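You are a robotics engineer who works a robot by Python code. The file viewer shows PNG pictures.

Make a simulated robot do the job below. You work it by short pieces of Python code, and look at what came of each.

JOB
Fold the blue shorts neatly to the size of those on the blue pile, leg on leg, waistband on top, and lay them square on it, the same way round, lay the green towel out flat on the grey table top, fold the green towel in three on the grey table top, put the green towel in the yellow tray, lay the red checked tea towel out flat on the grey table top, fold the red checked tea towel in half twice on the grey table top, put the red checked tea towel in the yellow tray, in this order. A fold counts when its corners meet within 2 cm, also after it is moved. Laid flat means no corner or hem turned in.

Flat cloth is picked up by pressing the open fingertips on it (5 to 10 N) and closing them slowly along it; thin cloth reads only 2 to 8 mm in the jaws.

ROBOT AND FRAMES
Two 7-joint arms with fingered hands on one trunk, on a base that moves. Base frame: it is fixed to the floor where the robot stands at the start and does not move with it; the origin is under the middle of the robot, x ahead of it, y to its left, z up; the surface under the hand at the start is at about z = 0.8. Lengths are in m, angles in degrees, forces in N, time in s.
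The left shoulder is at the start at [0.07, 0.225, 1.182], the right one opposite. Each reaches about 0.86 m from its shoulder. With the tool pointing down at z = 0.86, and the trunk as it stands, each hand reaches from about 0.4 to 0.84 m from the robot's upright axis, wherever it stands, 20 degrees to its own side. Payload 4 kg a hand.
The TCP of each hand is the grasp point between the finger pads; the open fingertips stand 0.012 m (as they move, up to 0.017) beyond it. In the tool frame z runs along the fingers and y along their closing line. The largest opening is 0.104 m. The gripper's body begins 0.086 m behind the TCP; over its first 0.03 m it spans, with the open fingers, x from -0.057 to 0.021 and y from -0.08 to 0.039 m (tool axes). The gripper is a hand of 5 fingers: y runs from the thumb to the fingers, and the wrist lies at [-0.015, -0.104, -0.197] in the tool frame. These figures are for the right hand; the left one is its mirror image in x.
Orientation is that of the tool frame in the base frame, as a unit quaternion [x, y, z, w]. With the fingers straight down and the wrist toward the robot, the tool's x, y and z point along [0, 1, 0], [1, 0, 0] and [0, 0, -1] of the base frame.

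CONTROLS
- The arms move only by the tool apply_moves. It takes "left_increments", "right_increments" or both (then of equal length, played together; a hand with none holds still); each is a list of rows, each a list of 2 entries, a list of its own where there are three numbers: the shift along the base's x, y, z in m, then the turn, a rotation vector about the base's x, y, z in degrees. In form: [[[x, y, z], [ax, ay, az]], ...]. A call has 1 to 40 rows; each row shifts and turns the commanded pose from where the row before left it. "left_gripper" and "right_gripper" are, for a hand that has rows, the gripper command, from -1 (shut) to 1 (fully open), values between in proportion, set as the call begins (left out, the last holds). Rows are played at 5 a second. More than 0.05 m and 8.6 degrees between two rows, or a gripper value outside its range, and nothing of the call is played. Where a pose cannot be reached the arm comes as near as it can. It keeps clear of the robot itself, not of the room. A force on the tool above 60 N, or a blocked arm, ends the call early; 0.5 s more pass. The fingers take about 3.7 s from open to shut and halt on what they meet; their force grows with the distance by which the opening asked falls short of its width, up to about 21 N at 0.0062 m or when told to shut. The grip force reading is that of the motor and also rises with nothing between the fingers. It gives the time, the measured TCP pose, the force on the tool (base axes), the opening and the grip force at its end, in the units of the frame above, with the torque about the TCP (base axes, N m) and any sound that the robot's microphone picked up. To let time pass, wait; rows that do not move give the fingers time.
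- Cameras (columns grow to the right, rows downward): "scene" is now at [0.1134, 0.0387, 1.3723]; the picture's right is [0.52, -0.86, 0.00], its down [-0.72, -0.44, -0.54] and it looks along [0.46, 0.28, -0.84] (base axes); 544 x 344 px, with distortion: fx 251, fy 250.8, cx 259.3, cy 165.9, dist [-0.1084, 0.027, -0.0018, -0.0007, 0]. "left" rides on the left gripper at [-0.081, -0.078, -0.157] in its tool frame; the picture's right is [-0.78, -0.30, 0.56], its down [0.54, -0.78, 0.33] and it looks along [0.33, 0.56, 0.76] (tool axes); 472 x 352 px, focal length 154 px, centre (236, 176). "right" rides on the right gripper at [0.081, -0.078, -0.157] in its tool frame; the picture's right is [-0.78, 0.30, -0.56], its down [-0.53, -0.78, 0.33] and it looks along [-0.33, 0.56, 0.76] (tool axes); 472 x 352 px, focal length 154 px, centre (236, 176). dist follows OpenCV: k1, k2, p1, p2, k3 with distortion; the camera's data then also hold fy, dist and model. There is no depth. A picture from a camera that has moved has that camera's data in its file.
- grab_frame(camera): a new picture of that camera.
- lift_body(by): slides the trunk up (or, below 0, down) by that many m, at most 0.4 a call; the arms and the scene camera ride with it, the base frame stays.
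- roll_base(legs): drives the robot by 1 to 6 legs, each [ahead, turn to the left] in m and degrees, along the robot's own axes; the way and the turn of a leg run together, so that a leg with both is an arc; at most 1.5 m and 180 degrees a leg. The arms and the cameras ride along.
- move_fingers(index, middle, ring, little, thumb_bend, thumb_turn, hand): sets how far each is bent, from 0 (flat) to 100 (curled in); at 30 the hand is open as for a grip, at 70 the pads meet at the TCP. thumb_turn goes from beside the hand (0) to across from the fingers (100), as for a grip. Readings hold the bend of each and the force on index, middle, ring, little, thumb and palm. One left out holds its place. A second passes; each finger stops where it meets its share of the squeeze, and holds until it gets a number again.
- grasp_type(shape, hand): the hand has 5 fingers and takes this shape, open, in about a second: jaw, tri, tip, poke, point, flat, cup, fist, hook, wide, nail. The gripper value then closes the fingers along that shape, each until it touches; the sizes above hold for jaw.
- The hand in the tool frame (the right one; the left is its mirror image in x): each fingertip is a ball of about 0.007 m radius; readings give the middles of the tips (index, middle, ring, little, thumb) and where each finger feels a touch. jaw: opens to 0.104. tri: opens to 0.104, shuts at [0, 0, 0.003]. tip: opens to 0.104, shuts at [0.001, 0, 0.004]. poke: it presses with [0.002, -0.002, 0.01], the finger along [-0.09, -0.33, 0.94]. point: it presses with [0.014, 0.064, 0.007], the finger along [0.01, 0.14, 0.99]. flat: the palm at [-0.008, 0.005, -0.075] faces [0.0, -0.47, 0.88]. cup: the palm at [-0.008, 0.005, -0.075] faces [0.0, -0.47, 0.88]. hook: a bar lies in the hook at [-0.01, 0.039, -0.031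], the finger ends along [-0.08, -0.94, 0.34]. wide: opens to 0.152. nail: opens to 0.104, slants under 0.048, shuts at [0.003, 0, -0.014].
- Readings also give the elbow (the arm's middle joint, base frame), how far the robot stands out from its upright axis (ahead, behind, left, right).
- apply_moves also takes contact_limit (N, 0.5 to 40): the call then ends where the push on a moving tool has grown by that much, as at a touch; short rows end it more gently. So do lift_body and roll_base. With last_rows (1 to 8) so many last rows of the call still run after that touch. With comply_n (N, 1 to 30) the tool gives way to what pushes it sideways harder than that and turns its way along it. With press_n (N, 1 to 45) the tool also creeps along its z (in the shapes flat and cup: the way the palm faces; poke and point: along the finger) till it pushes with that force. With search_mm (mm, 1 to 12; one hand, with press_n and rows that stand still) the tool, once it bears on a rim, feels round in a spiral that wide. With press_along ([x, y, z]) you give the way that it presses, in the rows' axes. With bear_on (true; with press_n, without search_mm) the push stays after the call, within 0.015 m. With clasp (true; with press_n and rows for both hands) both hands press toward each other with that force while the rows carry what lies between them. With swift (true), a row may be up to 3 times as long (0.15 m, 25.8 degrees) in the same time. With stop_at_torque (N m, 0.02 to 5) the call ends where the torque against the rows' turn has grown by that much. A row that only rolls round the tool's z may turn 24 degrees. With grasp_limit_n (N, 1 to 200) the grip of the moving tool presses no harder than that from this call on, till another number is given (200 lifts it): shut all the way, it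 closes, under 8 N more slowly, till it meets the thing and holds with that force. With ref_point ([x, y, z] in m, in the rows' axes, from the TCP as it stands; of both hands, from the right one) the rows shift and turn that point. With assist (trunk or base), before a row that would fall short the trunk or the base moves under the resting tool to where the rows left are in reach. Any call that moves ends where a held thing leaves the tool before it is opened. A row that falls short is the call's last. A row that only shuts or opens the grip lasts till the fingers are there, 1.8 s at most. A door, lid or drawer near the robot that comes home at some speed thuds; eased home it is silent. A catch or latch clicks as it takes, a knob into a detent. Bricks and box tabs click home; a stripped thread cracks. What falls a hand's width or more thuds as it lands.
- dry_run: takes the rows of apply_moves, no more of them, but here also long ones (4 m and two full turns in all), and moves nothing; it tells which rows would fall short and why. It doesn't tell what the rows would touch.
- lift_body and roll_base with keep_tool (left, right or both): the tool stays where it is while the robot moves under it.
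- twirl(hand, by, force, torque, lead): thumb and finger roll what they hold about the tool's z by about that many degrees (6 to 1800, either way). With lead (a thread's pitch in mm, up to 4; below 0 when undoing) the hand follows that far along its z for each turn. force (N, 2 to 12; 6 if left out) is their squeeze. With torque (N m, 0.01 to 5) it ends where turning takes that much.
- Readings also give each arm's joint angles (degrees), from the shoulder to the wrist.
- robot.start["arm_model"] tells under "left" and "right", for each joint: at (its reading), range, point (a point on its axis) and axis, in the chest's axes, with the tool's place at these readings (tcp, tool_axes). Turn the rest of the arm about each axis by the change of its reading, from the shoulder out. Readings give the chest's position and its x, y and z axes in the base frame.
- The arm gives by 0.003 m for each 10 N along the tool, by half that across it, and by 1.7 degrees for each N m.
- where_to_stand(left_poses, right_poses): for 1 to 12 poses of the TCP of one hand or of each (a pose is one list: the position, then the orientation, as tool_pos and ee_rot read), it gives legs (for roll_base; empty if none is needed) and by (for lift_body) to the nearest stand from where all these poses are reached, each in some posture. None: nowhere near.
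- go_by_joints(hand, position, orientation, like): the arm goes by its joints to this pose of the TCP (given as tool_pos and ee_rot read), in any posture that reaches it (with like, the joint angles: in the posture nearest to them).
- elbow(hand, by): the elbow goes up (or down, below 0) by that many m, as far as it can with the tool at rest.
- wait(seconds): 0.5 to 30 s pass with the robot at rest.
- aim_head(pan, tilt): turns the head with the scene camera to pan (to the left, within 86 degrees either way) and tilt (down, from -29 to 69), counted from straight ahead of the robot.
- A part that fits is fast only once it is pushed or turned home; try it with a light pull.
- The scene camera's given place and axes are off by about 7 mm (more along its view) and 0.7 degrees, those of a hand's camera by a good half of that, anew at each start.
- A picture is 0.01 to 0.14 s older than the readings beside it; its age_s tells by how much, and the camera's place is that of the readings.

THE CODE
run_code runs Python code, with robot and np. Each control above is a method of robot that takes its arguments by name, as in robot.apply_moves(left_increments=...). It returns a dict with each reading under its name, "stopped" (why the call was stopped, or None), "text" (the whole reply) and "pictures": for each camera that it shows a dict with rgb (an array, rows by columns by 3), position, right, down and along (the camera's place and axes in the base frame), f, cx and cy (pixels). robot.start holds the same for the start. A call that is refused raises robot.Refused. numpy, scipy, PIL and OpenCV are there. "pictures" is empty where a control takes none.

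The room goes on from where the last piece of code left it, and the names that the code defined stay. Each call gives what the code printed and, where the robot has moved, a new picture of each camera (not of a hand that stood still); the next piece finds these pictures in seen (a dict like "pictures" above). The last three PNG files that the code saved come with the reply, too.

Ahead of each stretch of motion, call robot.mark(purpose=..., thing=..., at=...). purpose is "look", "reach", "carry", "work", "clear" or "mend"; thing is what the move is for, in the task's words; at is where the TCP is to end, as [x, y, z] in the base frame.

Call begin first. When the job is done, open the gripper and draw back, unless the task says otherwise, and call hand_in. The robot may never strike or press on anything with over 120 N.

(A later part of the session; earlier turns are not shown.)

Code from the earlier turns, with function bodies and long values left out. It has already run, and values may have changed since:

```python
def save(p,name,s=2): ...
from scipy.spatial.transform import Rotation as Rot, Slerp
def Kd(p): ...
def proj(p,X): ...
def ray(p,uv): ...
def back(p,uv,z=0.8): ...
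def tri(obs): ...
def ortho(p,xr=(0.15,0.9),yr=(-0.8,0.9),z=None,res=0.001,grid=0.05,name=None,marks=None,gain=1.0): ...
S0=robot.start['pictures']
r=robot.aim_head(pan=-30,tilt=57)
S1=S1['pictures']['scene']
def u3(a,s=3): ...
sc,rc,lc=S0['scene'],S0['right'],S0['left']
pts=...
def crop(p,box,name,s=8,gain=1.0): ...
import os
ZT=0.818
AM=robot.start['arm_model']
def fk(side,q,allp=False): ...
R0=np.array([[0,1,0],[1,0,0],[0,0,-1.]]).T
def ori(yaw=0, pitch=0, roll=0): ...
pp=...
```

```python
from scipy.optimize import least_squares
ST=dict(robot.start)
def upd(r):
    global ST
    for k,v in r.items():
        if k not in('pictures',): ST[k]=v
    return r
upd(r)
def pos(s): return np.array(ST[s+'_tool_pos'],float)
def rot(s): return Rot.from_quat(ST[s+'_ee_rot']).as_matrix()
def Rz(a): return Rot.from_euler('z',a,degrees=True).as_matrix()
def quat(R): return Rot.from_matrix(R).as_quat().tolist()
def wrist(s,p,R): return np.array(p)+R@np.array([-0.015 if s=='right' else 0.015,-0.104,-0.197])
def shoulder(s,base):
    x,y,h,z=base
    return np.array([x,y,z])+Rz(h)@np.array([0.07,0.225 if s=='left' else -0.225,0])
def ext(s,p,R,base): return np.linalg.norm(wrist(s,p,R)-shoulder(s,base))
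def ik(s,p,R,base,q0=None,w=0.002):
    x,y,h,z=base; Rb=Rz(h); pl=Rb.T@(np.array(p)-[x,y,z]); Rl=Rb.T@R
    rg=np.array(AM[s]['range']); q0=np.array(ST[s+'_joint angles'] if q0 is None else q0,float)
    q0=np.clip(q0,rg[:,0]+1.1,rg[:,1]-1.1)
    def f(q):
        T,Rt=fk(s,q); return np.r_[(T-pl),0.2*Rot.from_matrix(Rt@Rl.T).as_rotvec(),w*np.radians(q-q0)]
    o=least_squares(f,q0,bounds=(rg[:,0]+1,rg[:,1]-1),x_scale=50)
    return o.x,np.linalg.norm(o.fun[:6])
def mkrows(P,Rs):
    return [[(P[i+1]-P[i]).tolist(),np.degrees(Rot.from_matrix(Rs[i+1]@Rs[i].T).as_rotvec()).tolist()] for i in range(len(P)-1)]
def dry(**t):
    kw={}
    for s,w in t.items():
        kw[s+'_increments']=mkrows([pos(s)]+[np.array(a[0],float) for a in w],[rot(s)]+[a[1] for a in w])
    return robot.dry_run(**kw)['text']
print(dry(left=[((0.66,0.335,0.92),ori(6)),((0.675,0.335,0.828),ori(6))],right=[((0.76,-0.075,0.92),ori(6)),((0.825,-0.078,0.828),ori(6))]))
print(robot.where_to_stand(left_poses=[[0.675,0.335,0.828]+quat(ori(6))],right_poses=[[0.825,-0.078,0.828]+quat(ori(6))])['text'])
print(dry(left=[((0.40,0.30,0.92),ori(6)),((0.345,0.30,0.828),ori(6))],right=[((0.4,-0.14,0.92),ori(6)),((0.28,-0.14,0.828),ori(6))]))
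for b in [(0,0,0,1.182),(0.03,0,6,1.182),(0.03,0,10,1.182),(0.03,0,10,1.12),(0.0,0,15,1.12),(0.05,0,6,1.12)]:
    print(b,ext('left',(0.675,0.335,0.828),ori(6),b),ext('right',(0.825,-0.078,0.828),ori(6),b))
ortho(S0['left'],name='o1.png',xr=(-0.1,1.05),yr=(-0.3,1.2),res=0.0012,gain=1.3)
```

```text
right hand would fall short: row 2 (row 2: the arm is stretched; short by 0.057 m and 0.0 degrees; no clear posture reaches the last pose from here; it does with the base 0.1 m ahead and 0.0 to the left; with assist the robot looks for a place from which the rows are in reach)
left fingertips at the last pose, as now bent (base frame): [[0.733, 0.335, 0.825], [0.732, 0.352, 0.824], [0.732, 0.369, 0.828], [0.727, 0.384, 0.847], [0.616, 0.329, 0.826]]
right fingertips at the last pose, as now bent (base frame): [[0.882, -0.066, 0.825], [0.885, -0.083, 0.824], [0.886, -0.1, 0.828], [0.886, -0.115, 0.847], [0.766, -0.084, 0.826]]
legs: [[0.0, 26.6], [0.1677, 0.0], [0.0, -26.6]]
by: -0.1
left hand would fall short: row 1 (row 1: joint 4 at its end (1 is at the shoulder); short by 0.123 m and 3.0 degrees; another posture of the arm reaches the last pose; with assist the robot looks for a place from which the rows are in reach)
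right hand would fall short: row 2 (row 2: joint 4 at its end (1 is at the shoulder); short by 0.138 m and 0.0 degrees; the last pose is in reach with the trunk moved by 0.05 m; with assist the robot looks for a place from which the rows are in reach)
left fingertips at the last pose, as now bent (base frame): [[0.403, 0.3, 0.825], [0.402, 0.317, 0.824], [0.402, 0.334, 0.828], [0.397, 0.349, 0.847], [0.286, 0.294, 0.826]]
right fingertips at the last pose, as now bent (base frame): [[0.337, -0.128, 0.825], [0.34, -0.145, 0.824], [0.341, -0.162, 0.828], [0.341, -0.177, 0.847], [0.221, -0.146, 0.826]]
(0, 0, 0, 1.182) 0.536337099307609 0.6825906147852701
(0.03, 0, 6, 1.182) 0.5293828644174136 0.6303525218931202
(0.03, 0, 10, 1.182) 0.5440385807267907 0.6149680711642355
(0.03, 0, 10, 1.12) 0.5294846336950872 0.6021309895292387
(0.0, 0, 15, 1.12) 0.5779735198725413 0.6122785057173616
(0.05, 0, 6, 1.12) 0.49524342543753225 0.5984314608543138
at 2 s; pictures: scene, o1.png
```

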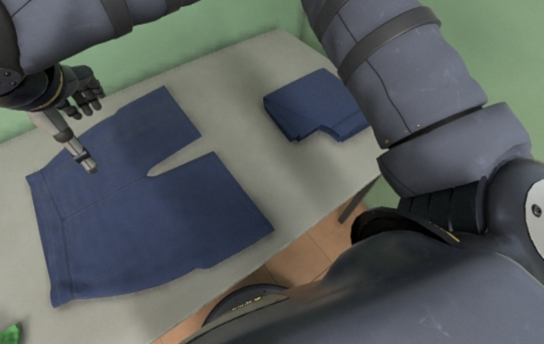

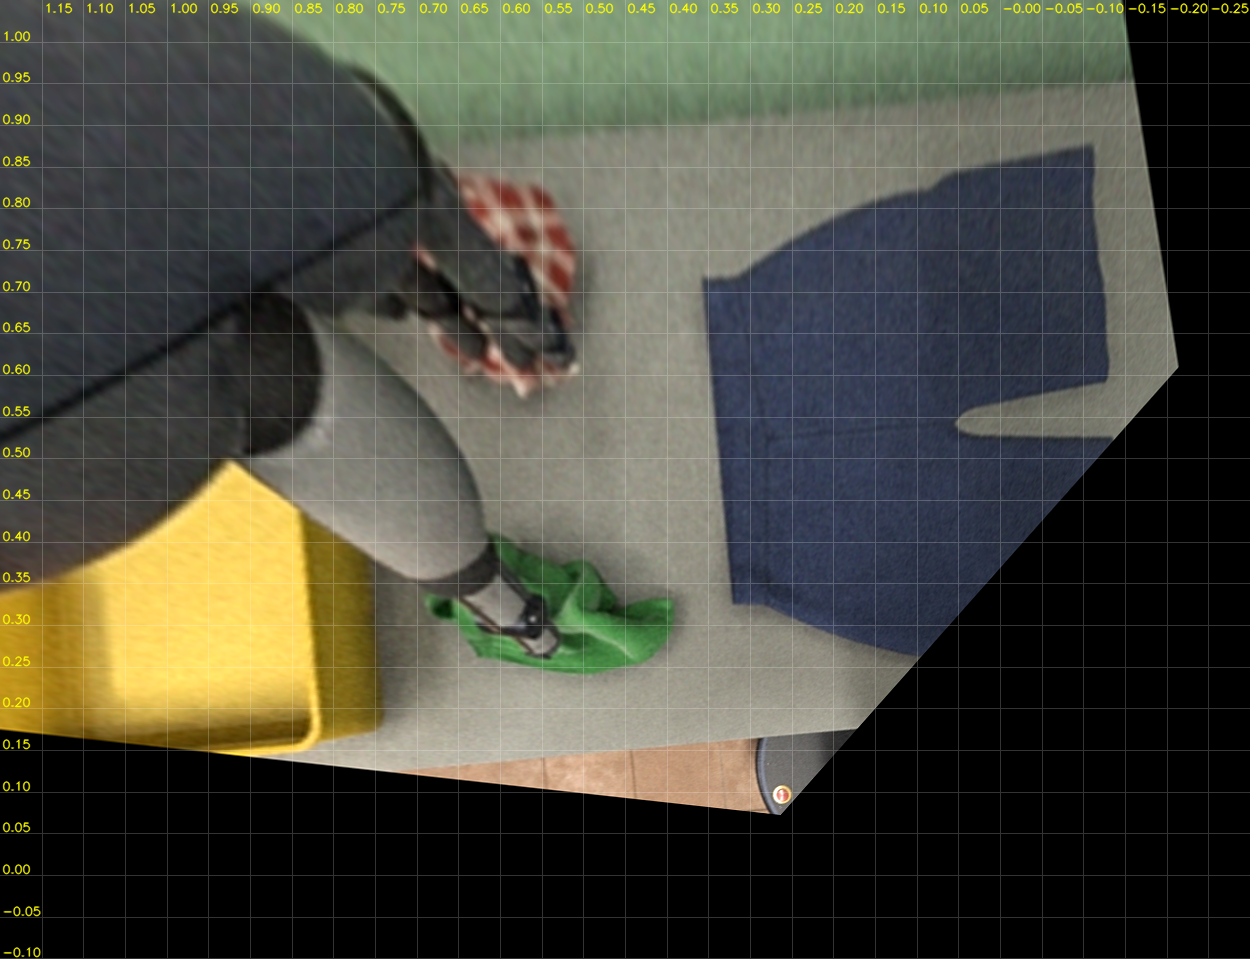

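```python
from scipy.interpolate import PchipInterpolator, CubicSpline
PIC={}
def show(r,full=False):
    upd(r)
    for k,v in r.get('pictures',{}).items(): PIC[k]=v
    o='t=%s stop=%s base=%s chest z=%.3f'%(ST['time'],r.get('stopped'),ST['robot x, y, heading'],ST['chest position'][2])
    for s in ['left','right']:
        o+='\n %s p=%s F=%s w=%.4f g=%.1f ff=%s q=%s el=%s'%(s,np.array(ST[s+'_tool_pos']),ST[s+'_force'],ST[s+'_gripper_width'],ST[s+'_grip_force'],ST[s+'_finger forces'],np.round(ST[s+'_joint angles']).astype(int),ST[s+'_elbow'])
    known=('time','left_','right_','trunk','robot x','stands','chest','head')
    ex=[l for l in r['text'].split('\n') if not l.startswith(known)]
    print(r['text'] if full else o+('\n '+' | '.join(ex) if ex else ''))
    return r
def base(): 
    b=ST['robot x, y, heading']; return (b[0],b[1],b[2],ST['chest position'][2])
def G(w): return float(np.clip(w/0.104*2-1,-1,1))
def curve(s,w):
    P=np.array([pos(s)]+[np.array(a[0],float) for a in w]); Rs=[rot(s)]
    for a in w: Rs.append(Rs[-1] if a[1] is None else a[1])
    return P,Rs
def plan(v=0.03,wv=6.0,n=None,ease=True,**t):
    C={s:curve(s,w) for s,w in t.items()}
    m=len(next(iter(C.values()))[0])
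    seg=np.zeros(m-1)
    for P,Rs in C.values():
        for i in range(m-1):
            seg[i]=max(seg[i],np.linalg.norm(P[i+1]-P[i])/v,np.degrees(Rot.from_matrix(Rs[i+1]@Rs[i].T).magnitude())/wv,0.05)
    T=np.r_[0,np.cumsum(seg)]
    N=n or int(np.ceil(T[-1]))+(2 if ease else 0)
    while True:
        if ease and N>=4:
            ww=np.ones(N); ww[0]=ww[-1]=0.35; ww[1]=ww[-2]=0.75
        else: ww=np.ones(N)
        tt=np.r_[0,np.cumsum(ww)]/ww.sum()*T[-1]; tt[-1]=T[-1]
        out={};ok=True
        for s,(P,Rs) in C.items():
            PP=PchipInterpolator(T,P)(tt) if m>2 else P[0]+np.outer(tt/T[-1],P[1]-P[0])
            RR=Slerp(T,Rot.from_matrix(np.array(Rs)))(tt).as_matrix()
            rows=mkrows(PP,RR); out[s+'_increments']=rows
            if max(np.linalg.norm(a[0]) for a in rows)>0.049 or max(np.linalg.norm(a[1]) for a in rows)>8.4: ok=False
        if ok: return out
        N+=1
def move(left=None,right=None,v=0.03,wv=6.0,n=None,ease=True,lw=None,rw=None,test=False,hold=0,**kw):
    t={s:w for s,w in (('left',left),('right',right)) if w is not None}
    o=plan(v,wv,n,ease,**t)
    for k in o: o[k]=o[k]+[[[0,0,0],[0,0,0]]]*hold
    N=len(next(iter(o.values())))
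    if test:
        k=max(1,int(np.ceil(N/40)))
        if k>1:
            o=plan(v,wv,None,ease,**t)
            def merge(rows):
                return [[np.sum([a[0] for a in rows[i:i+k]],0).tolist(),np.degrees(np.prod([Rot.from_rotvec(np.radians(a[1])) for a in rows[i:i+k]][::-1]).as_rotvec()).tolist()] for i in range(0,len(rows),k)]
            o={a:merge(b) for a,b in o.items()}
        tx=robot.dry_run(**o)['text']; print(N,'rows:',' | '.join(l for l in tx.split('\n') if 'fingertips' not in l)); return tx
    if lw is not None: kw['left_gripper']=G(lw)
    if rw is not None: kw['right_gripper']=G(rw)
    for i in range(0,N,40):
        r=robot.apply_moves(**{a:b[i:i+40] for a,b in o.items()},**kw); upd(r)
        if r['stopped']: break
    return show(r)
def snap(*c):
    for k in (c or ('scene','left','right')): PIC[k]=robot.grab_frame(camera=k)['pictures'][k]
    return dict(PIC)
def tips(s): return pos(s)+np.array(ST[s+'_fingertips'])@rot(s).T
robot.mark(purpose='reach',thing='blue shorts',at=[0.825,-0.078,0.83])
r=show(robot.roll_base(legs=[[0.03,12]]))
Lw=[((0.55,0.40,1.03),ori(8)),((0.675,0.335,0.90),ori(6))]
Rw=[((0.66,0.02,1.04),ori(8)),((0.825,-0.078,0.90),ori(8))]
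move(left=Lw+[((0.675,0.335,0.828),None)],right=Rw+[((0.825,-0.078,0.828),None)],test=True)
```

```text
t=3.2 stop=None base=[0.0302, 0.0003, 11.7] chest z=1.181
 left p=[0.2663 0.4613 1.1103] F=[1.3, 1.9, 1.0] w=0.1037 g=0.1 ff=[0.1, 0.0, 0.0, 0.1, 0.0, 0.1] q=[ 62 123 -42 137 103 -60  25] el=[-0.146, 0.485, 1.275]
 right p=[0.4411 0.1632 1.0963] F=[0.6, 0.7, 0.1] w=0.1037 g=0.0 ff=[0.0, 0.0, 0.1, 0.1, 0.1, 0.0] q=[ 110    8  -87  110 -106   96  -79] el=[0.453, -0.164, 1.295]
23 rows: every row is in reach
at 3 s; pictures: scene, right, left
```

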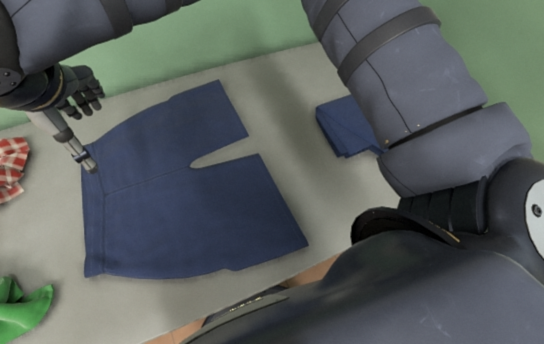

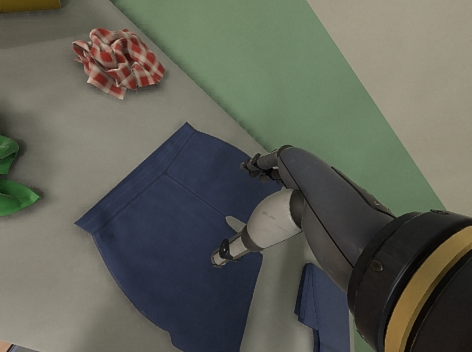

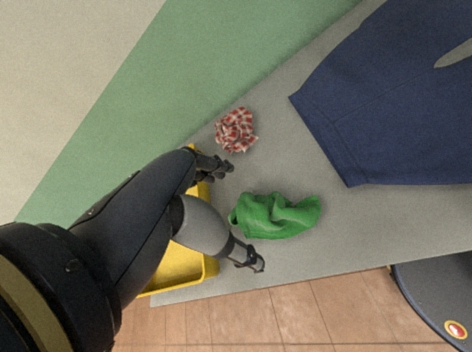

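```python
S2=dict(seen)
r=move(left=Lw,right=Rw,v=0.035,lw=0.04,rw=0.04)
print(ST['left_fingertips'],ST['right_fingertips'])
S3=snap()
ortho(S3['left'],name='o1.png',xr=(0.5,0.9),yr=(0.1,0.6),res=0.0005,gain=1.5)
ortho(S3['right'],name='o2.png',xr=(0.6,1.0),yr=(-0.3,0.2),res=0.0005,gain=1.5)
ortho(S3['scene'],name='o3.png',xr=(0.15,1.05),yr=(-0.85,0.55),res=0.001,gain=1.3)
```

```text
t=7.4 stop=None base=[0.0302, 0.0003, 11.7] chest z=1.181
 left p=[0.675  0.3343 0.9003] F=[0.9, 0.9, 0.8] w=0.0387 g=0.0 ff=[0.0, 0.1, 0.0, 0.0, 0.1, 0.0] q=[ 58  27 -48  74  38 -71  27] el=[0.279, 0.426, 1.033]
 right p=[ 0.8248 -0.0784  0.9005] F=[0.7, 1.7, -0.2] w=0.0393 g=0.0 ff=[0.1, 0.1, 0.0, 0.0, 0.1, 0.1] q=[  84   28  -95   53 -112   49 -141] el=[0.466, -0.275, 1.149]
 left joints allow a turn about the tool's z of: [70.0, -90.0] | right joints allow a turn about the tool's z of: [60.0, -10.0]
[[-0.0056, 0.0269, 0.0042], [0.0112, 0.0266, 0.0032], [0.0279, 0.0273, 0.0007], [0.0427, 0.0301, -0.012], [0.0004, -0.0282, 0.0025]] [[0.0059, 0.0271, 0.0043], [-0.0111, 0.0271, 0.0042], [-0.0272, 0.0283, 0.0001], [-0.0429, 0.0285, -0.0119], [-0.0005, -0.028, 0.0032]]
at 7 s; pictures: scene, right, left, o1.png, o2.png, o3.png
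```

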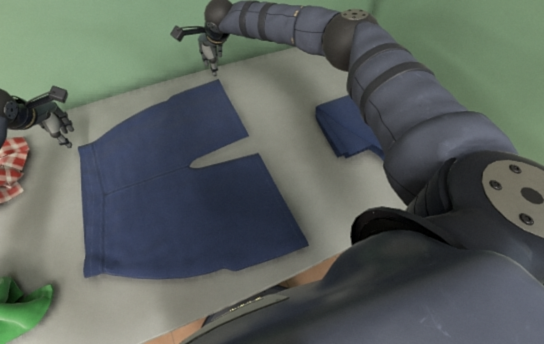

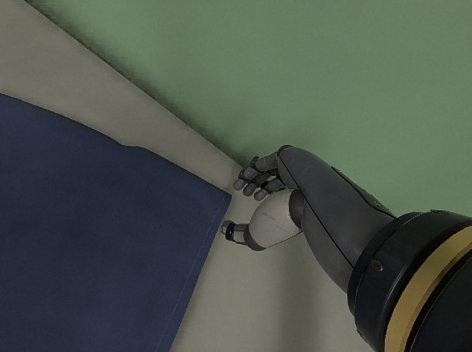

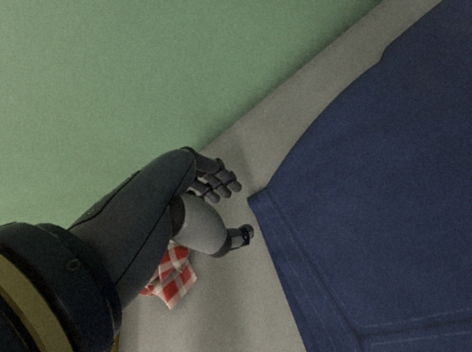

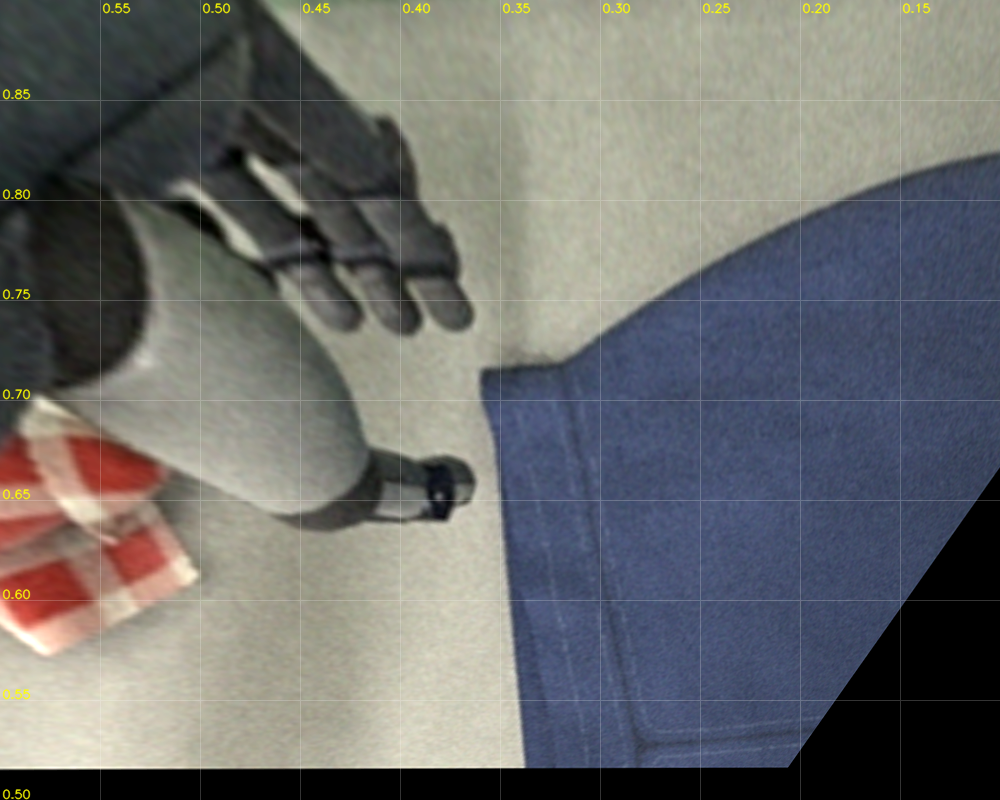

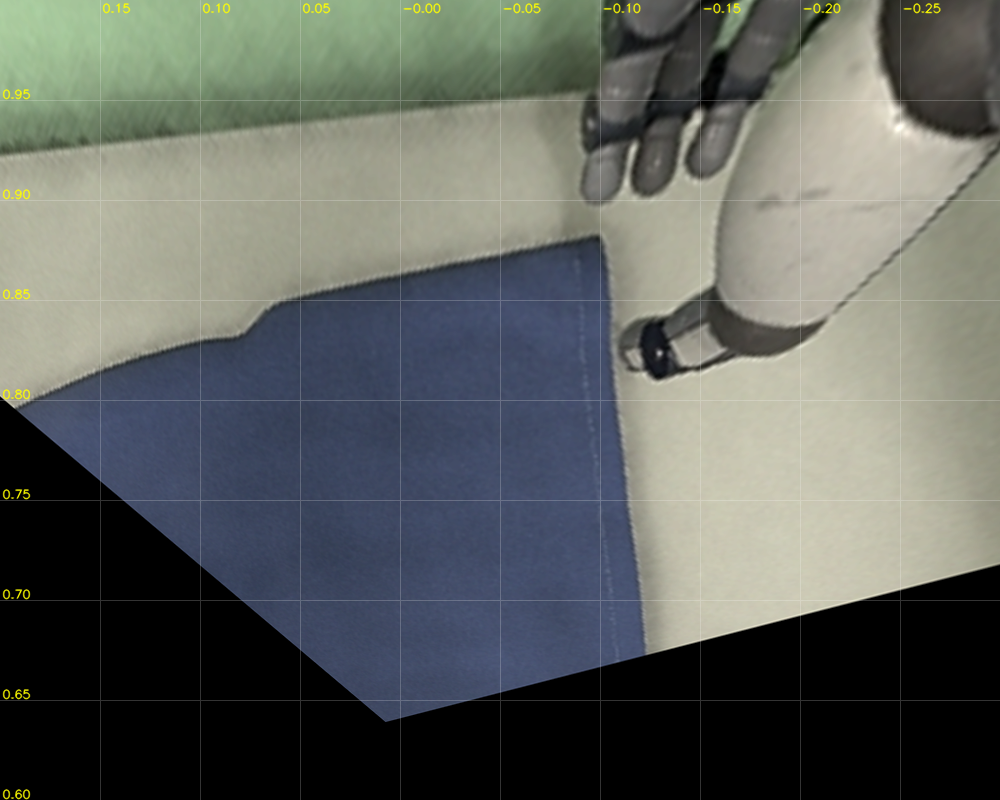

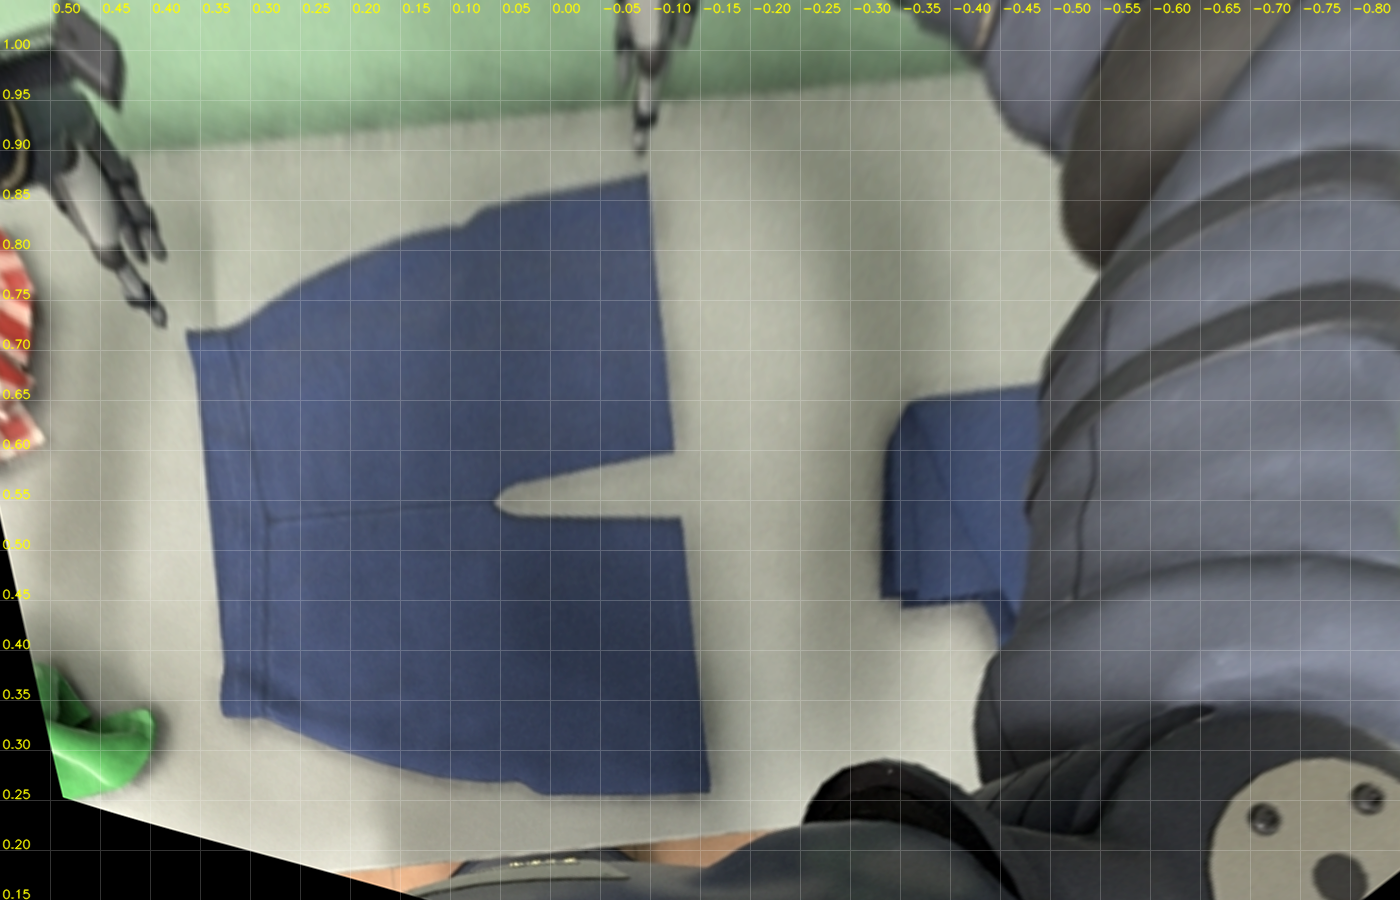

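```python
def o2p(p,xy,z=None): return proj(p,[xy[0],xy[1],ZT if z is None else z])[0]
print(tri([(S3['right'],o2p(S3['right'],(0.8815,-0.1005))),(S3['scene'],o2p(S3['scene'],(0.875,-0.097))),(rc,u3((779,446))),(lc,u3((1047,48)))]))
print(tri([(S3['left'],o2p(S3['left'],(0.7145,0.3595))),(S3['scene'],o2p(S3['scene'],(0.720,0.364))),(rc,u3((410,281))),(lc,u3((771,384)))]))
print(tri([(S3['left'],o2p(S3['left'],(0.526,0.279))),(S3['scene'],o2p(S3['scene'],(0.529,0.282))),(rc,u3((356,462))),(lc,u3((903,445)))]))
crop(S3['left'],(180,130,340,260),'c1.png',7,2)
crop(S2['right'],(50,170,170,290),'c2.png',8,2)
```

```text
(array([ 0.8719, -0.0989,  0.8232]), [np.float64(0.005707113076676713), np.float64(0.003285774964145658), np.float64(0.003833844677072619), np.float64(0.008857247780518251)])
(array([0.7107, 0.3573, 0.8249]), [np.float64(0.0012623641816384083), np.float64(0.0019482640742777863), np.float64(0.0005896389092997426), np.float64(0.002277446635295506)])
(array([0.5253, 0.2786, 0.8203]), [np.float64(0.0014379926445942473), np.float64(0.002352660598240598), np.float64(0.000622288432201272), np.float64(0.003317039686779649)])
at 7 s; pictures: c1.png, c2.png
```

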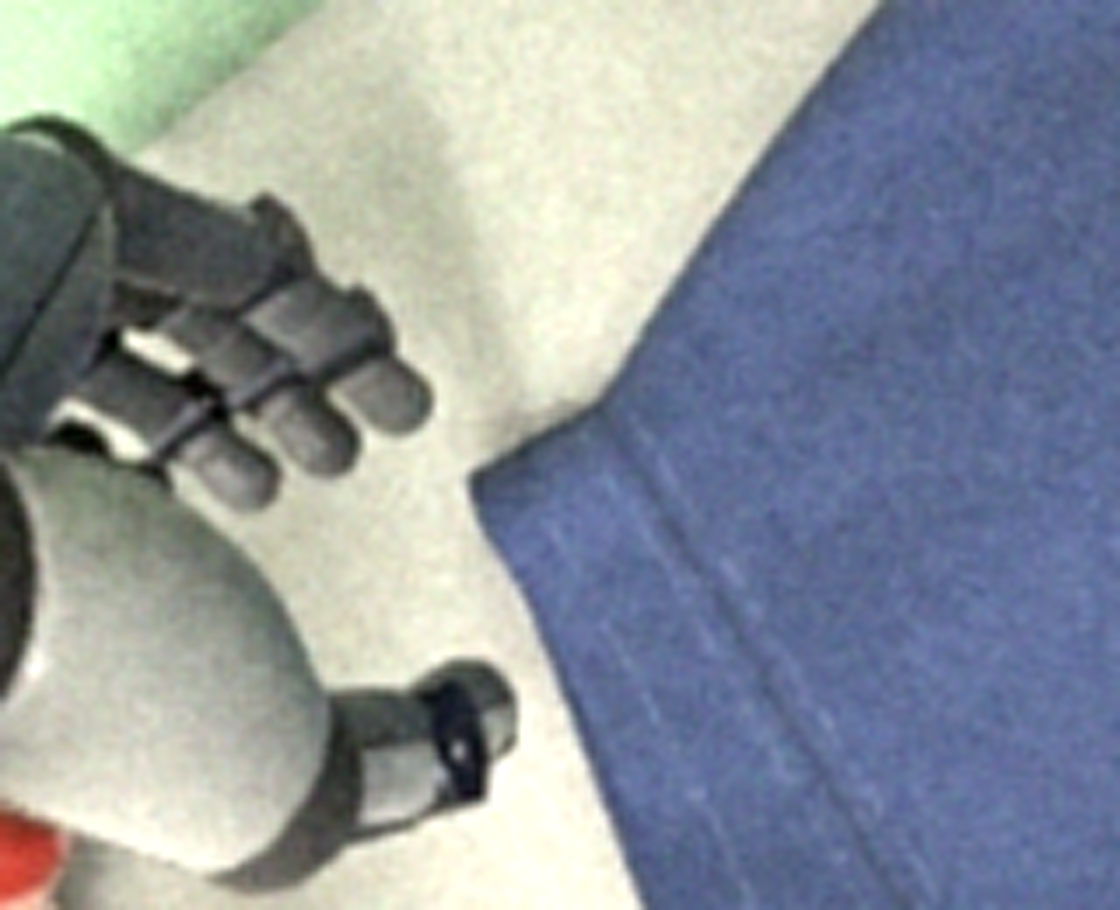

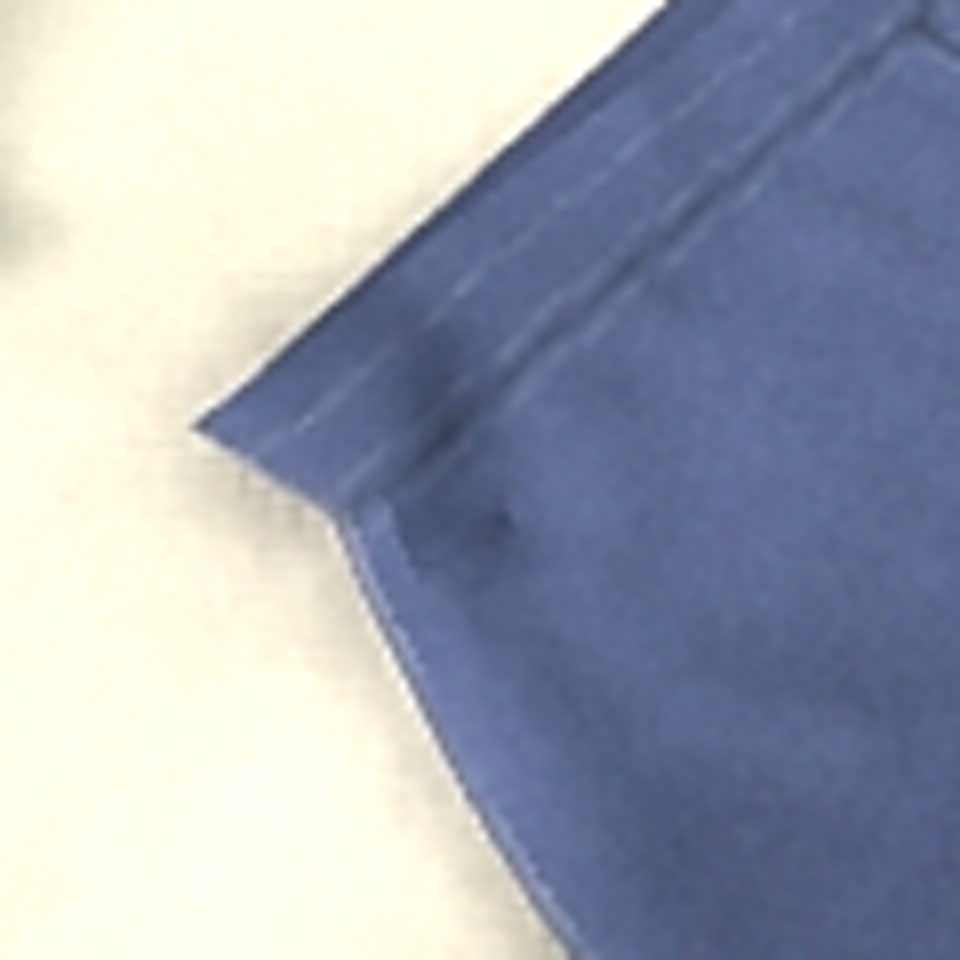

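```python
pL=np.array([0.684,0.334]);pR=np.array([0.8425,-0.082])
print(ext('right',[*pR,0.828],ori(10,1),base()))
t=move(left=[((*pL,0.86),ori(6,1)),((*pL,0.822),None)],right=[((*pR,0.86),ori(10,1)),((*pR,0.822),None)],test=True)
```

```text
0.622026911081888
5 rows: every row is in reach
at 7 s; pictures: scene
```

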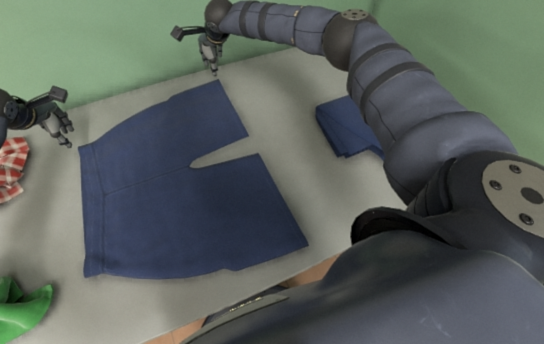

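```python
Z=[[0,0,0],[0,0,0]]
r=move(left=[((*pL,0.865),ori(6,1)),((*pL,0.843),None)],right=[((*pR,0.865),ori(10,1)),((*pR,0.843),None)],v=0.02)
r=show(robot.apply_moves(left_increments=[Z]*8,right_increments=[Z]*8,press_n=6))
print(tips('left'),tips('right'))
S=snap()
crop(S['left'],(170,130,330,280),'c1.png',6,2)
crop(S['right'],(150,130,310,280),'c2.png',6,2)
```

```text
t=9.1 stop=None base=[0.0302, 0.0003, 11.7] chest z=1.181
 left p=[0.6846 0.3342 0.8422] F=[1.8, 1.5, 1.7] w=0.0387 g=0.1 ff=[0.0, 0.0, 0.0, 0.0, 0.0, 0.0] q=[ 55  25 -50  68  37 -62  26] el=[0.276, 0.416, 1.016]
 right p=[ 0.8429 -0.0823  0.8431] F=[1.0, 1.5, -0.8] w=0.0393 g=0.1 ff=[0.0, 0.0, 0.0, 0.0, 0.0, 0.1] q=[  78   22  -94   38 -108   41 -151] el=[0.466, -0.242, 1.115]
 left joints allow a turn about the tool's z of: [60.0, -90.0] | right joints allow a turn about the tool's z of: [40.0, -10.0]
t=11.1 stop=None base=[0.0302, 0.0003, 11.7] chest z=1.181
 left p=[0.6848 0.3344 0.8288] F=[-0.1, 0.6, 1.6] w=0.0387 g=0.1 ff=[0.0, 0.0, 0.1, 0.0, 0.1, 0.0] q=[ 54  25 -51  67  36 -60  26] el=[0.275, 0.413, 1.011]
 right p=[ 0.8433 -0.082   0.8214] F=[-0.3, 1.2, 0.4] w=0.0393 g=0.0 ff=[0.1, 0.0, 0.1, 0.0, 0.0, 0.0] q=[  76   20  -94   34 -107   39 -153] el=[0.465, -0.231, 1.102]
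 left joints allow a turn about the tool's z of: [60.0, -80.0] | right joints allow a turn about the tool's z of: [40.0, 0.0]
[[0.7122 0.3315 0.825 ]
 [0.7102 0.3482 0.8259]
 [0.7091 0.3649 0.8283]
 [0.7102 0.38   0.8409]
 [0.6567 0.3319 0.8259]] [[ 0.8691 -0.0716  0.8174]
 [ 0.8719 -0.0884  0.8176]
 [ 0.8758 -0.1041  0.8217]
 [ 0.8784 -0.1195  0.8338]
 [ 0.8158 -0.0872  0.8178]]
at 11 s; pictures: scene, right, left, c1.png, c2.png
```

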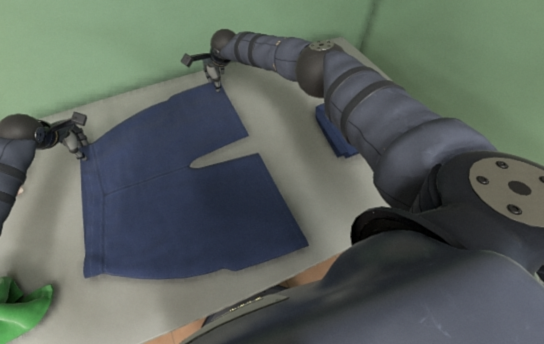

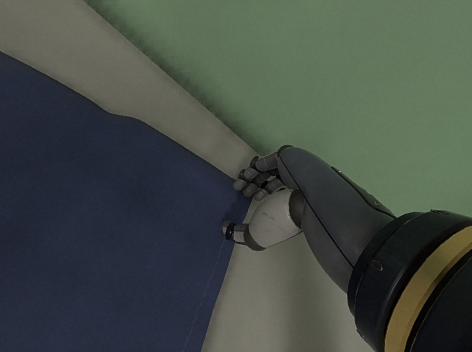

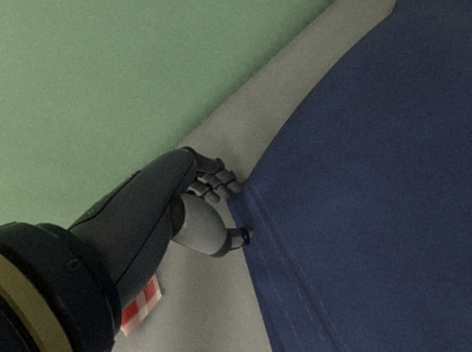

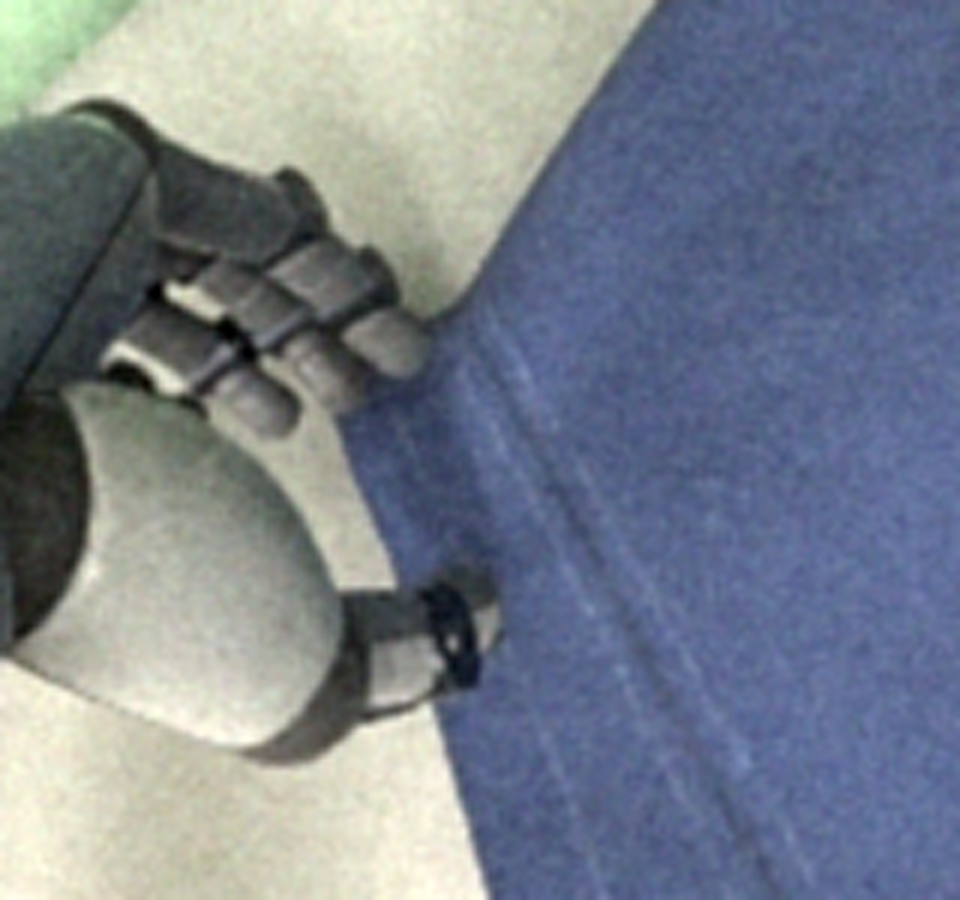

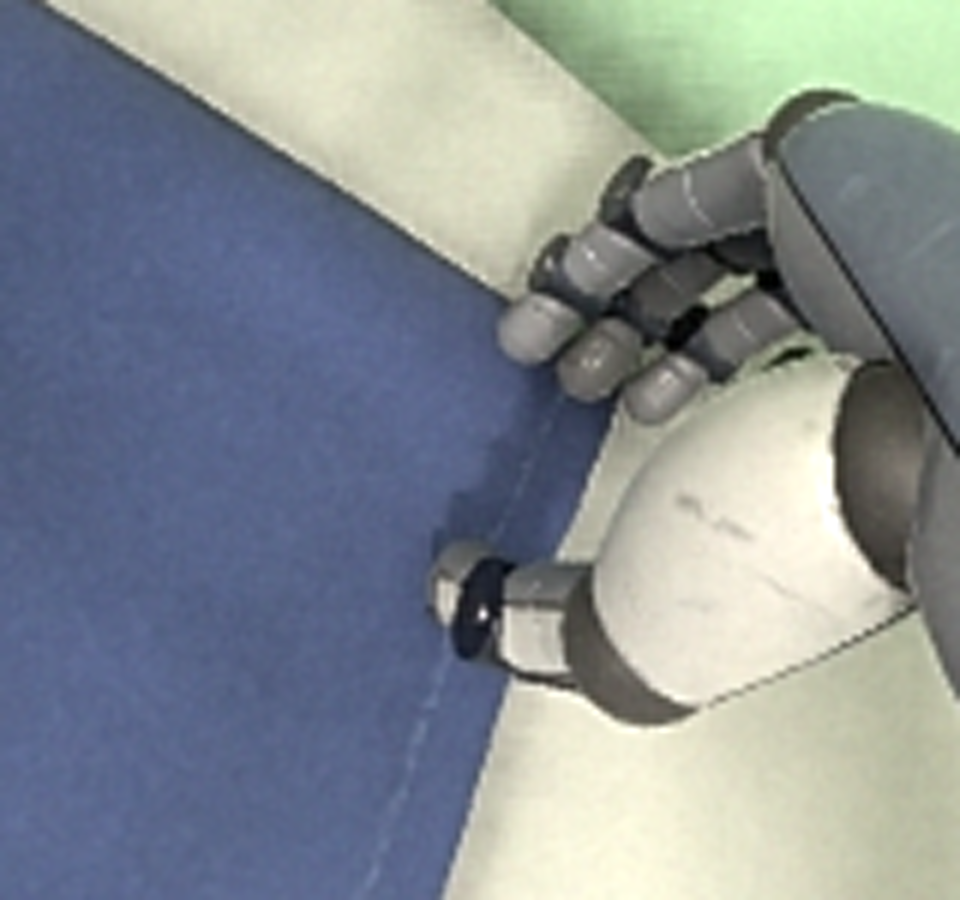

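```python
r=show(robot.apply_moves(left_increments=[[[0,0,-0.003],[0,0,0]]]*2+[Z]*8,right_increments=[Z]*10,press_n=6))
print(tips('left'),tips('right'))
S=snap()
crop(S['left'],(170,130,330,280),'c1.png',6,2)
crop(S['right'],(150,130,310,280),'c2.png',6,2)
```

```text
t=13.4 stop=None base=[0.0302, 0.0003, 11.7] chest z=1.181
 left p=[0.684  0.3341 0.8145] F=[0.4, 0.3, 4.8] w=0.0387 g=0.0 ff=[0.1, 0.1, 0.0, 0.0, 0.0, 0.0] q=[ 53  24 -51  65  36 -58  26] el=[0.274, 0.409, 1.006]
 right p=[ 0.8434 -0.0819  0.8119] F=[-1.0, 1.1, 5.4] w=0.0395 g=0.1 ff=[0.0, 0.1, 0.0, 0.0, 0.0, 0.1] q=[  75   18  -93   31 -106   38 -155] el=[0.464, -0.222, 1.096]
 left joints allow a turn about the tool's z of: [60.0, -80.0] | right joints allow a turn about the tool's z of: [30.0, 0.0]
[[0.7114 0.3313 0.8107]
 [0.7094 0.3479 0.8117]
 [0.7083 0.3646 0.8141]
 [0.7094 0.3797 0.8267]
 [0.6559 0.3316 0.8116]] [[ 0.8692 -0.0715  0.8079]
 [ 0.872  -0.0883  0.8081]
 [ 0.8759 -0.104   0.8122]
 [ 0.8785 -0.1194  0.8243]
 [ 0.8159 -0.0871  0.8083]]
at 13 s; pictures: scene, right, left, c1.png, c2.png
```

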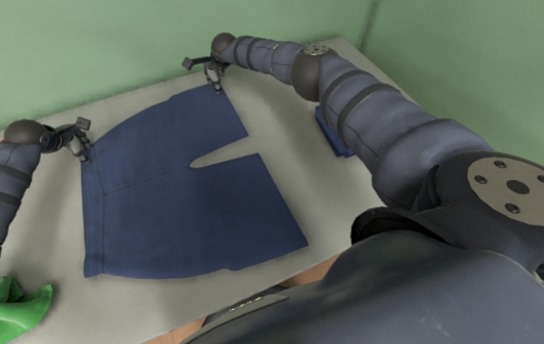

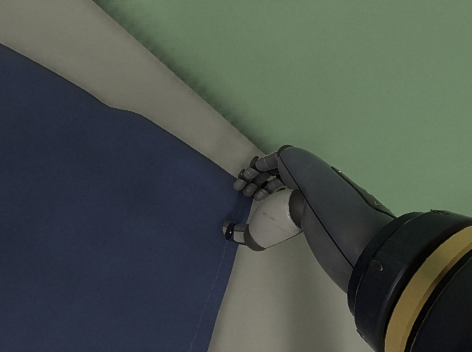

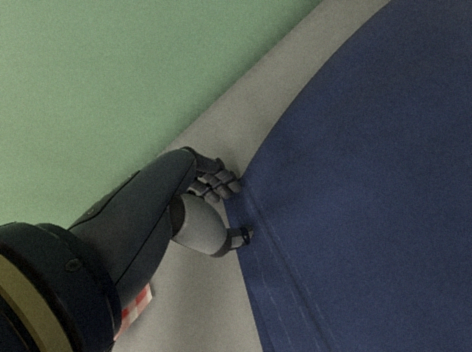

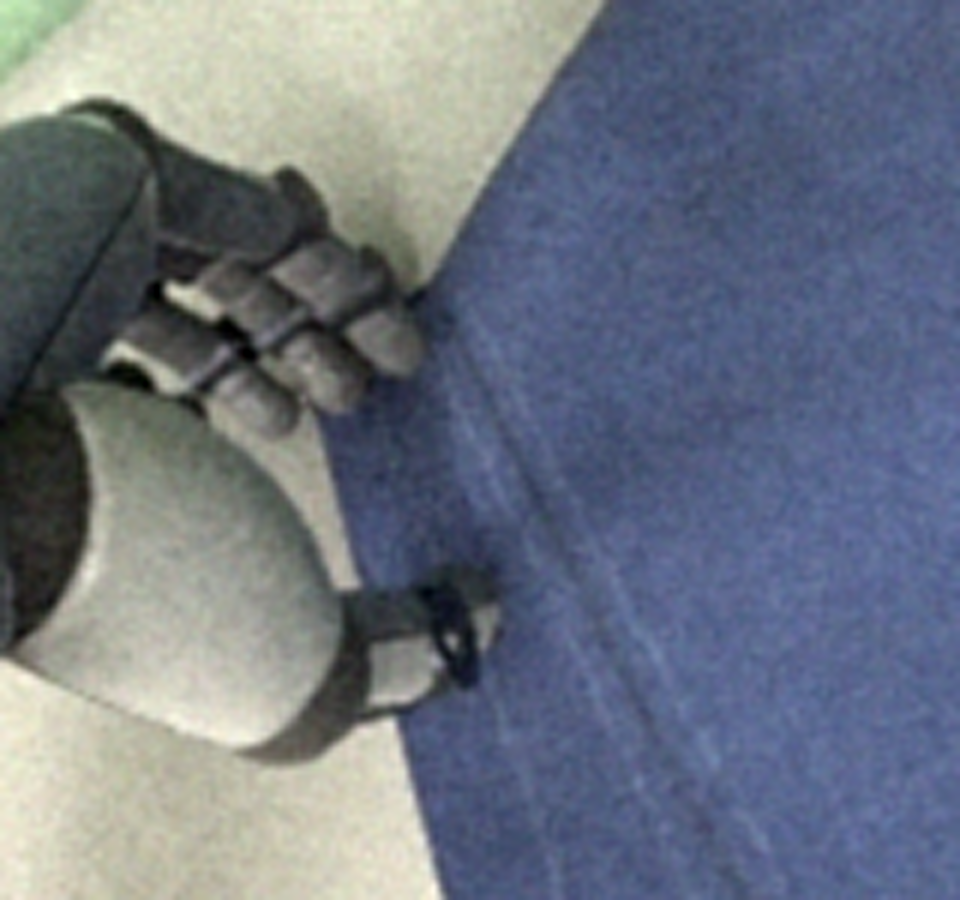

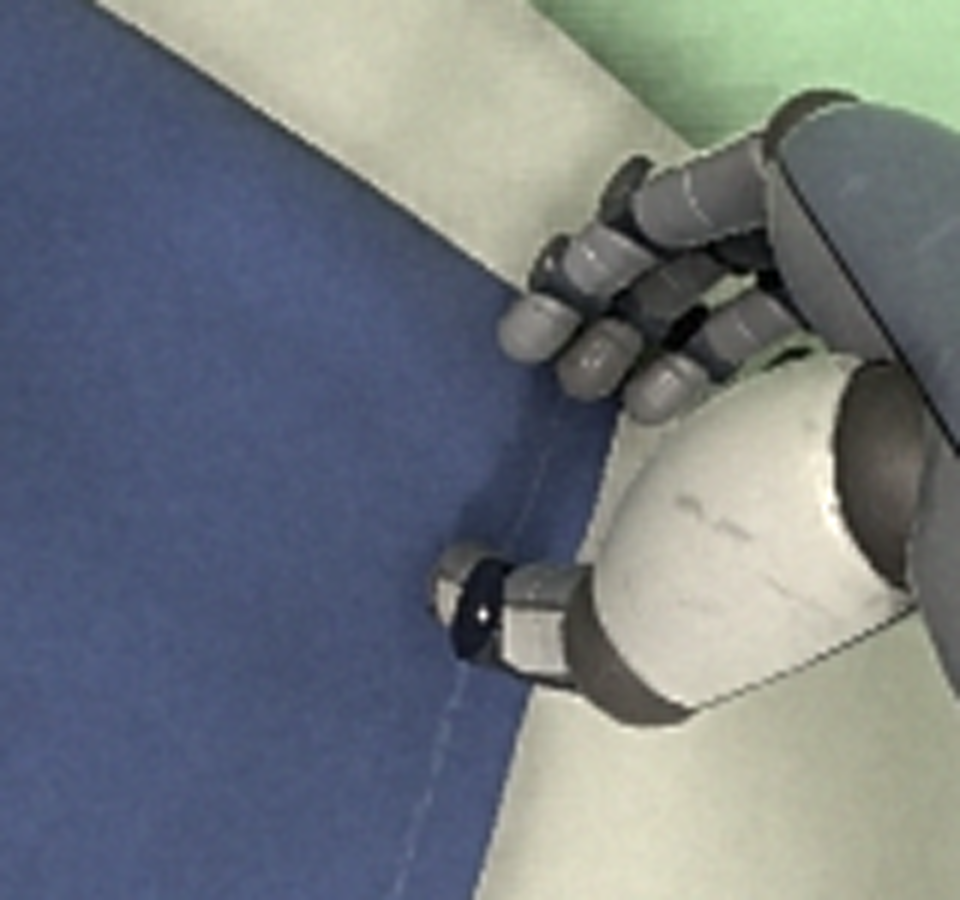

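```python
def pinch(sides,w0,shift=-1.0,press=6,extra=4,wend=0.0):
    # shift -1: thumb stays put; +1: fingers stay put; 0: symmetric
    n=max(2,int(round(w0/0.028*5)))
    kw={}
    for s in sides:
        sh=shift[s] if isinstance(shift,dict) else shift
        y=rot(s)[:,1].copy(); y[2]=0; y/=np.linalg.norm(y)
        d=(y*sh*(w0-0.006)/2/n).tolist()
        kw[s+'_increments']=[[d,[0,0,0]]]*n+[Z]*extra; kw[s+'_gripper']=G(wend)
    if press: kw['press_n']=press
    return show(robot.apply_moves(**kw))
robot.mark(purpose='work',thing='blue shorts',at=[0.80,-0.09,0.87])
r=pinch(['left','right'],0.039)
S=snap()
crop(S['left'],(170,130,330,280),'c1.png',6,2)
crop(S['right'],(150,130,310,280),'c2.png',6,2)
```

```text
t=16.1 stop=None base=[0.0302, 0.0003, 11.7] chest z=1.181
 left p=[0.6679 0.3321 0.8145] F=[1.8, 1.2, 6.2] w=0.0000 g=20.6 ff=[0.0, 0.0, 0.0, 0.0, 0.0, 0.1] q=[ 51  27 -50  70  35 -59  28] el=[0.26, 0.419, 1.0]
 right p=[ 0.827  -0.0838  0.8126] F=[1.2, 2.3, 5.3] w=0.0000 g=20.9 ff=[0.0, 0.1, 0.1, 0.1, 0.0, 0.0] q=[  76   24  -96   43 -112   38 -146] el=[0.462, -0.254, 1.101]
 left joints allow a turn about the tool's z of: [70.0, -90.0] | right joints allow a turn about the tool's z of: [50.0, -10.0]
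at 16 s; pictures: scene, right, left, c1.png, c2.png
```

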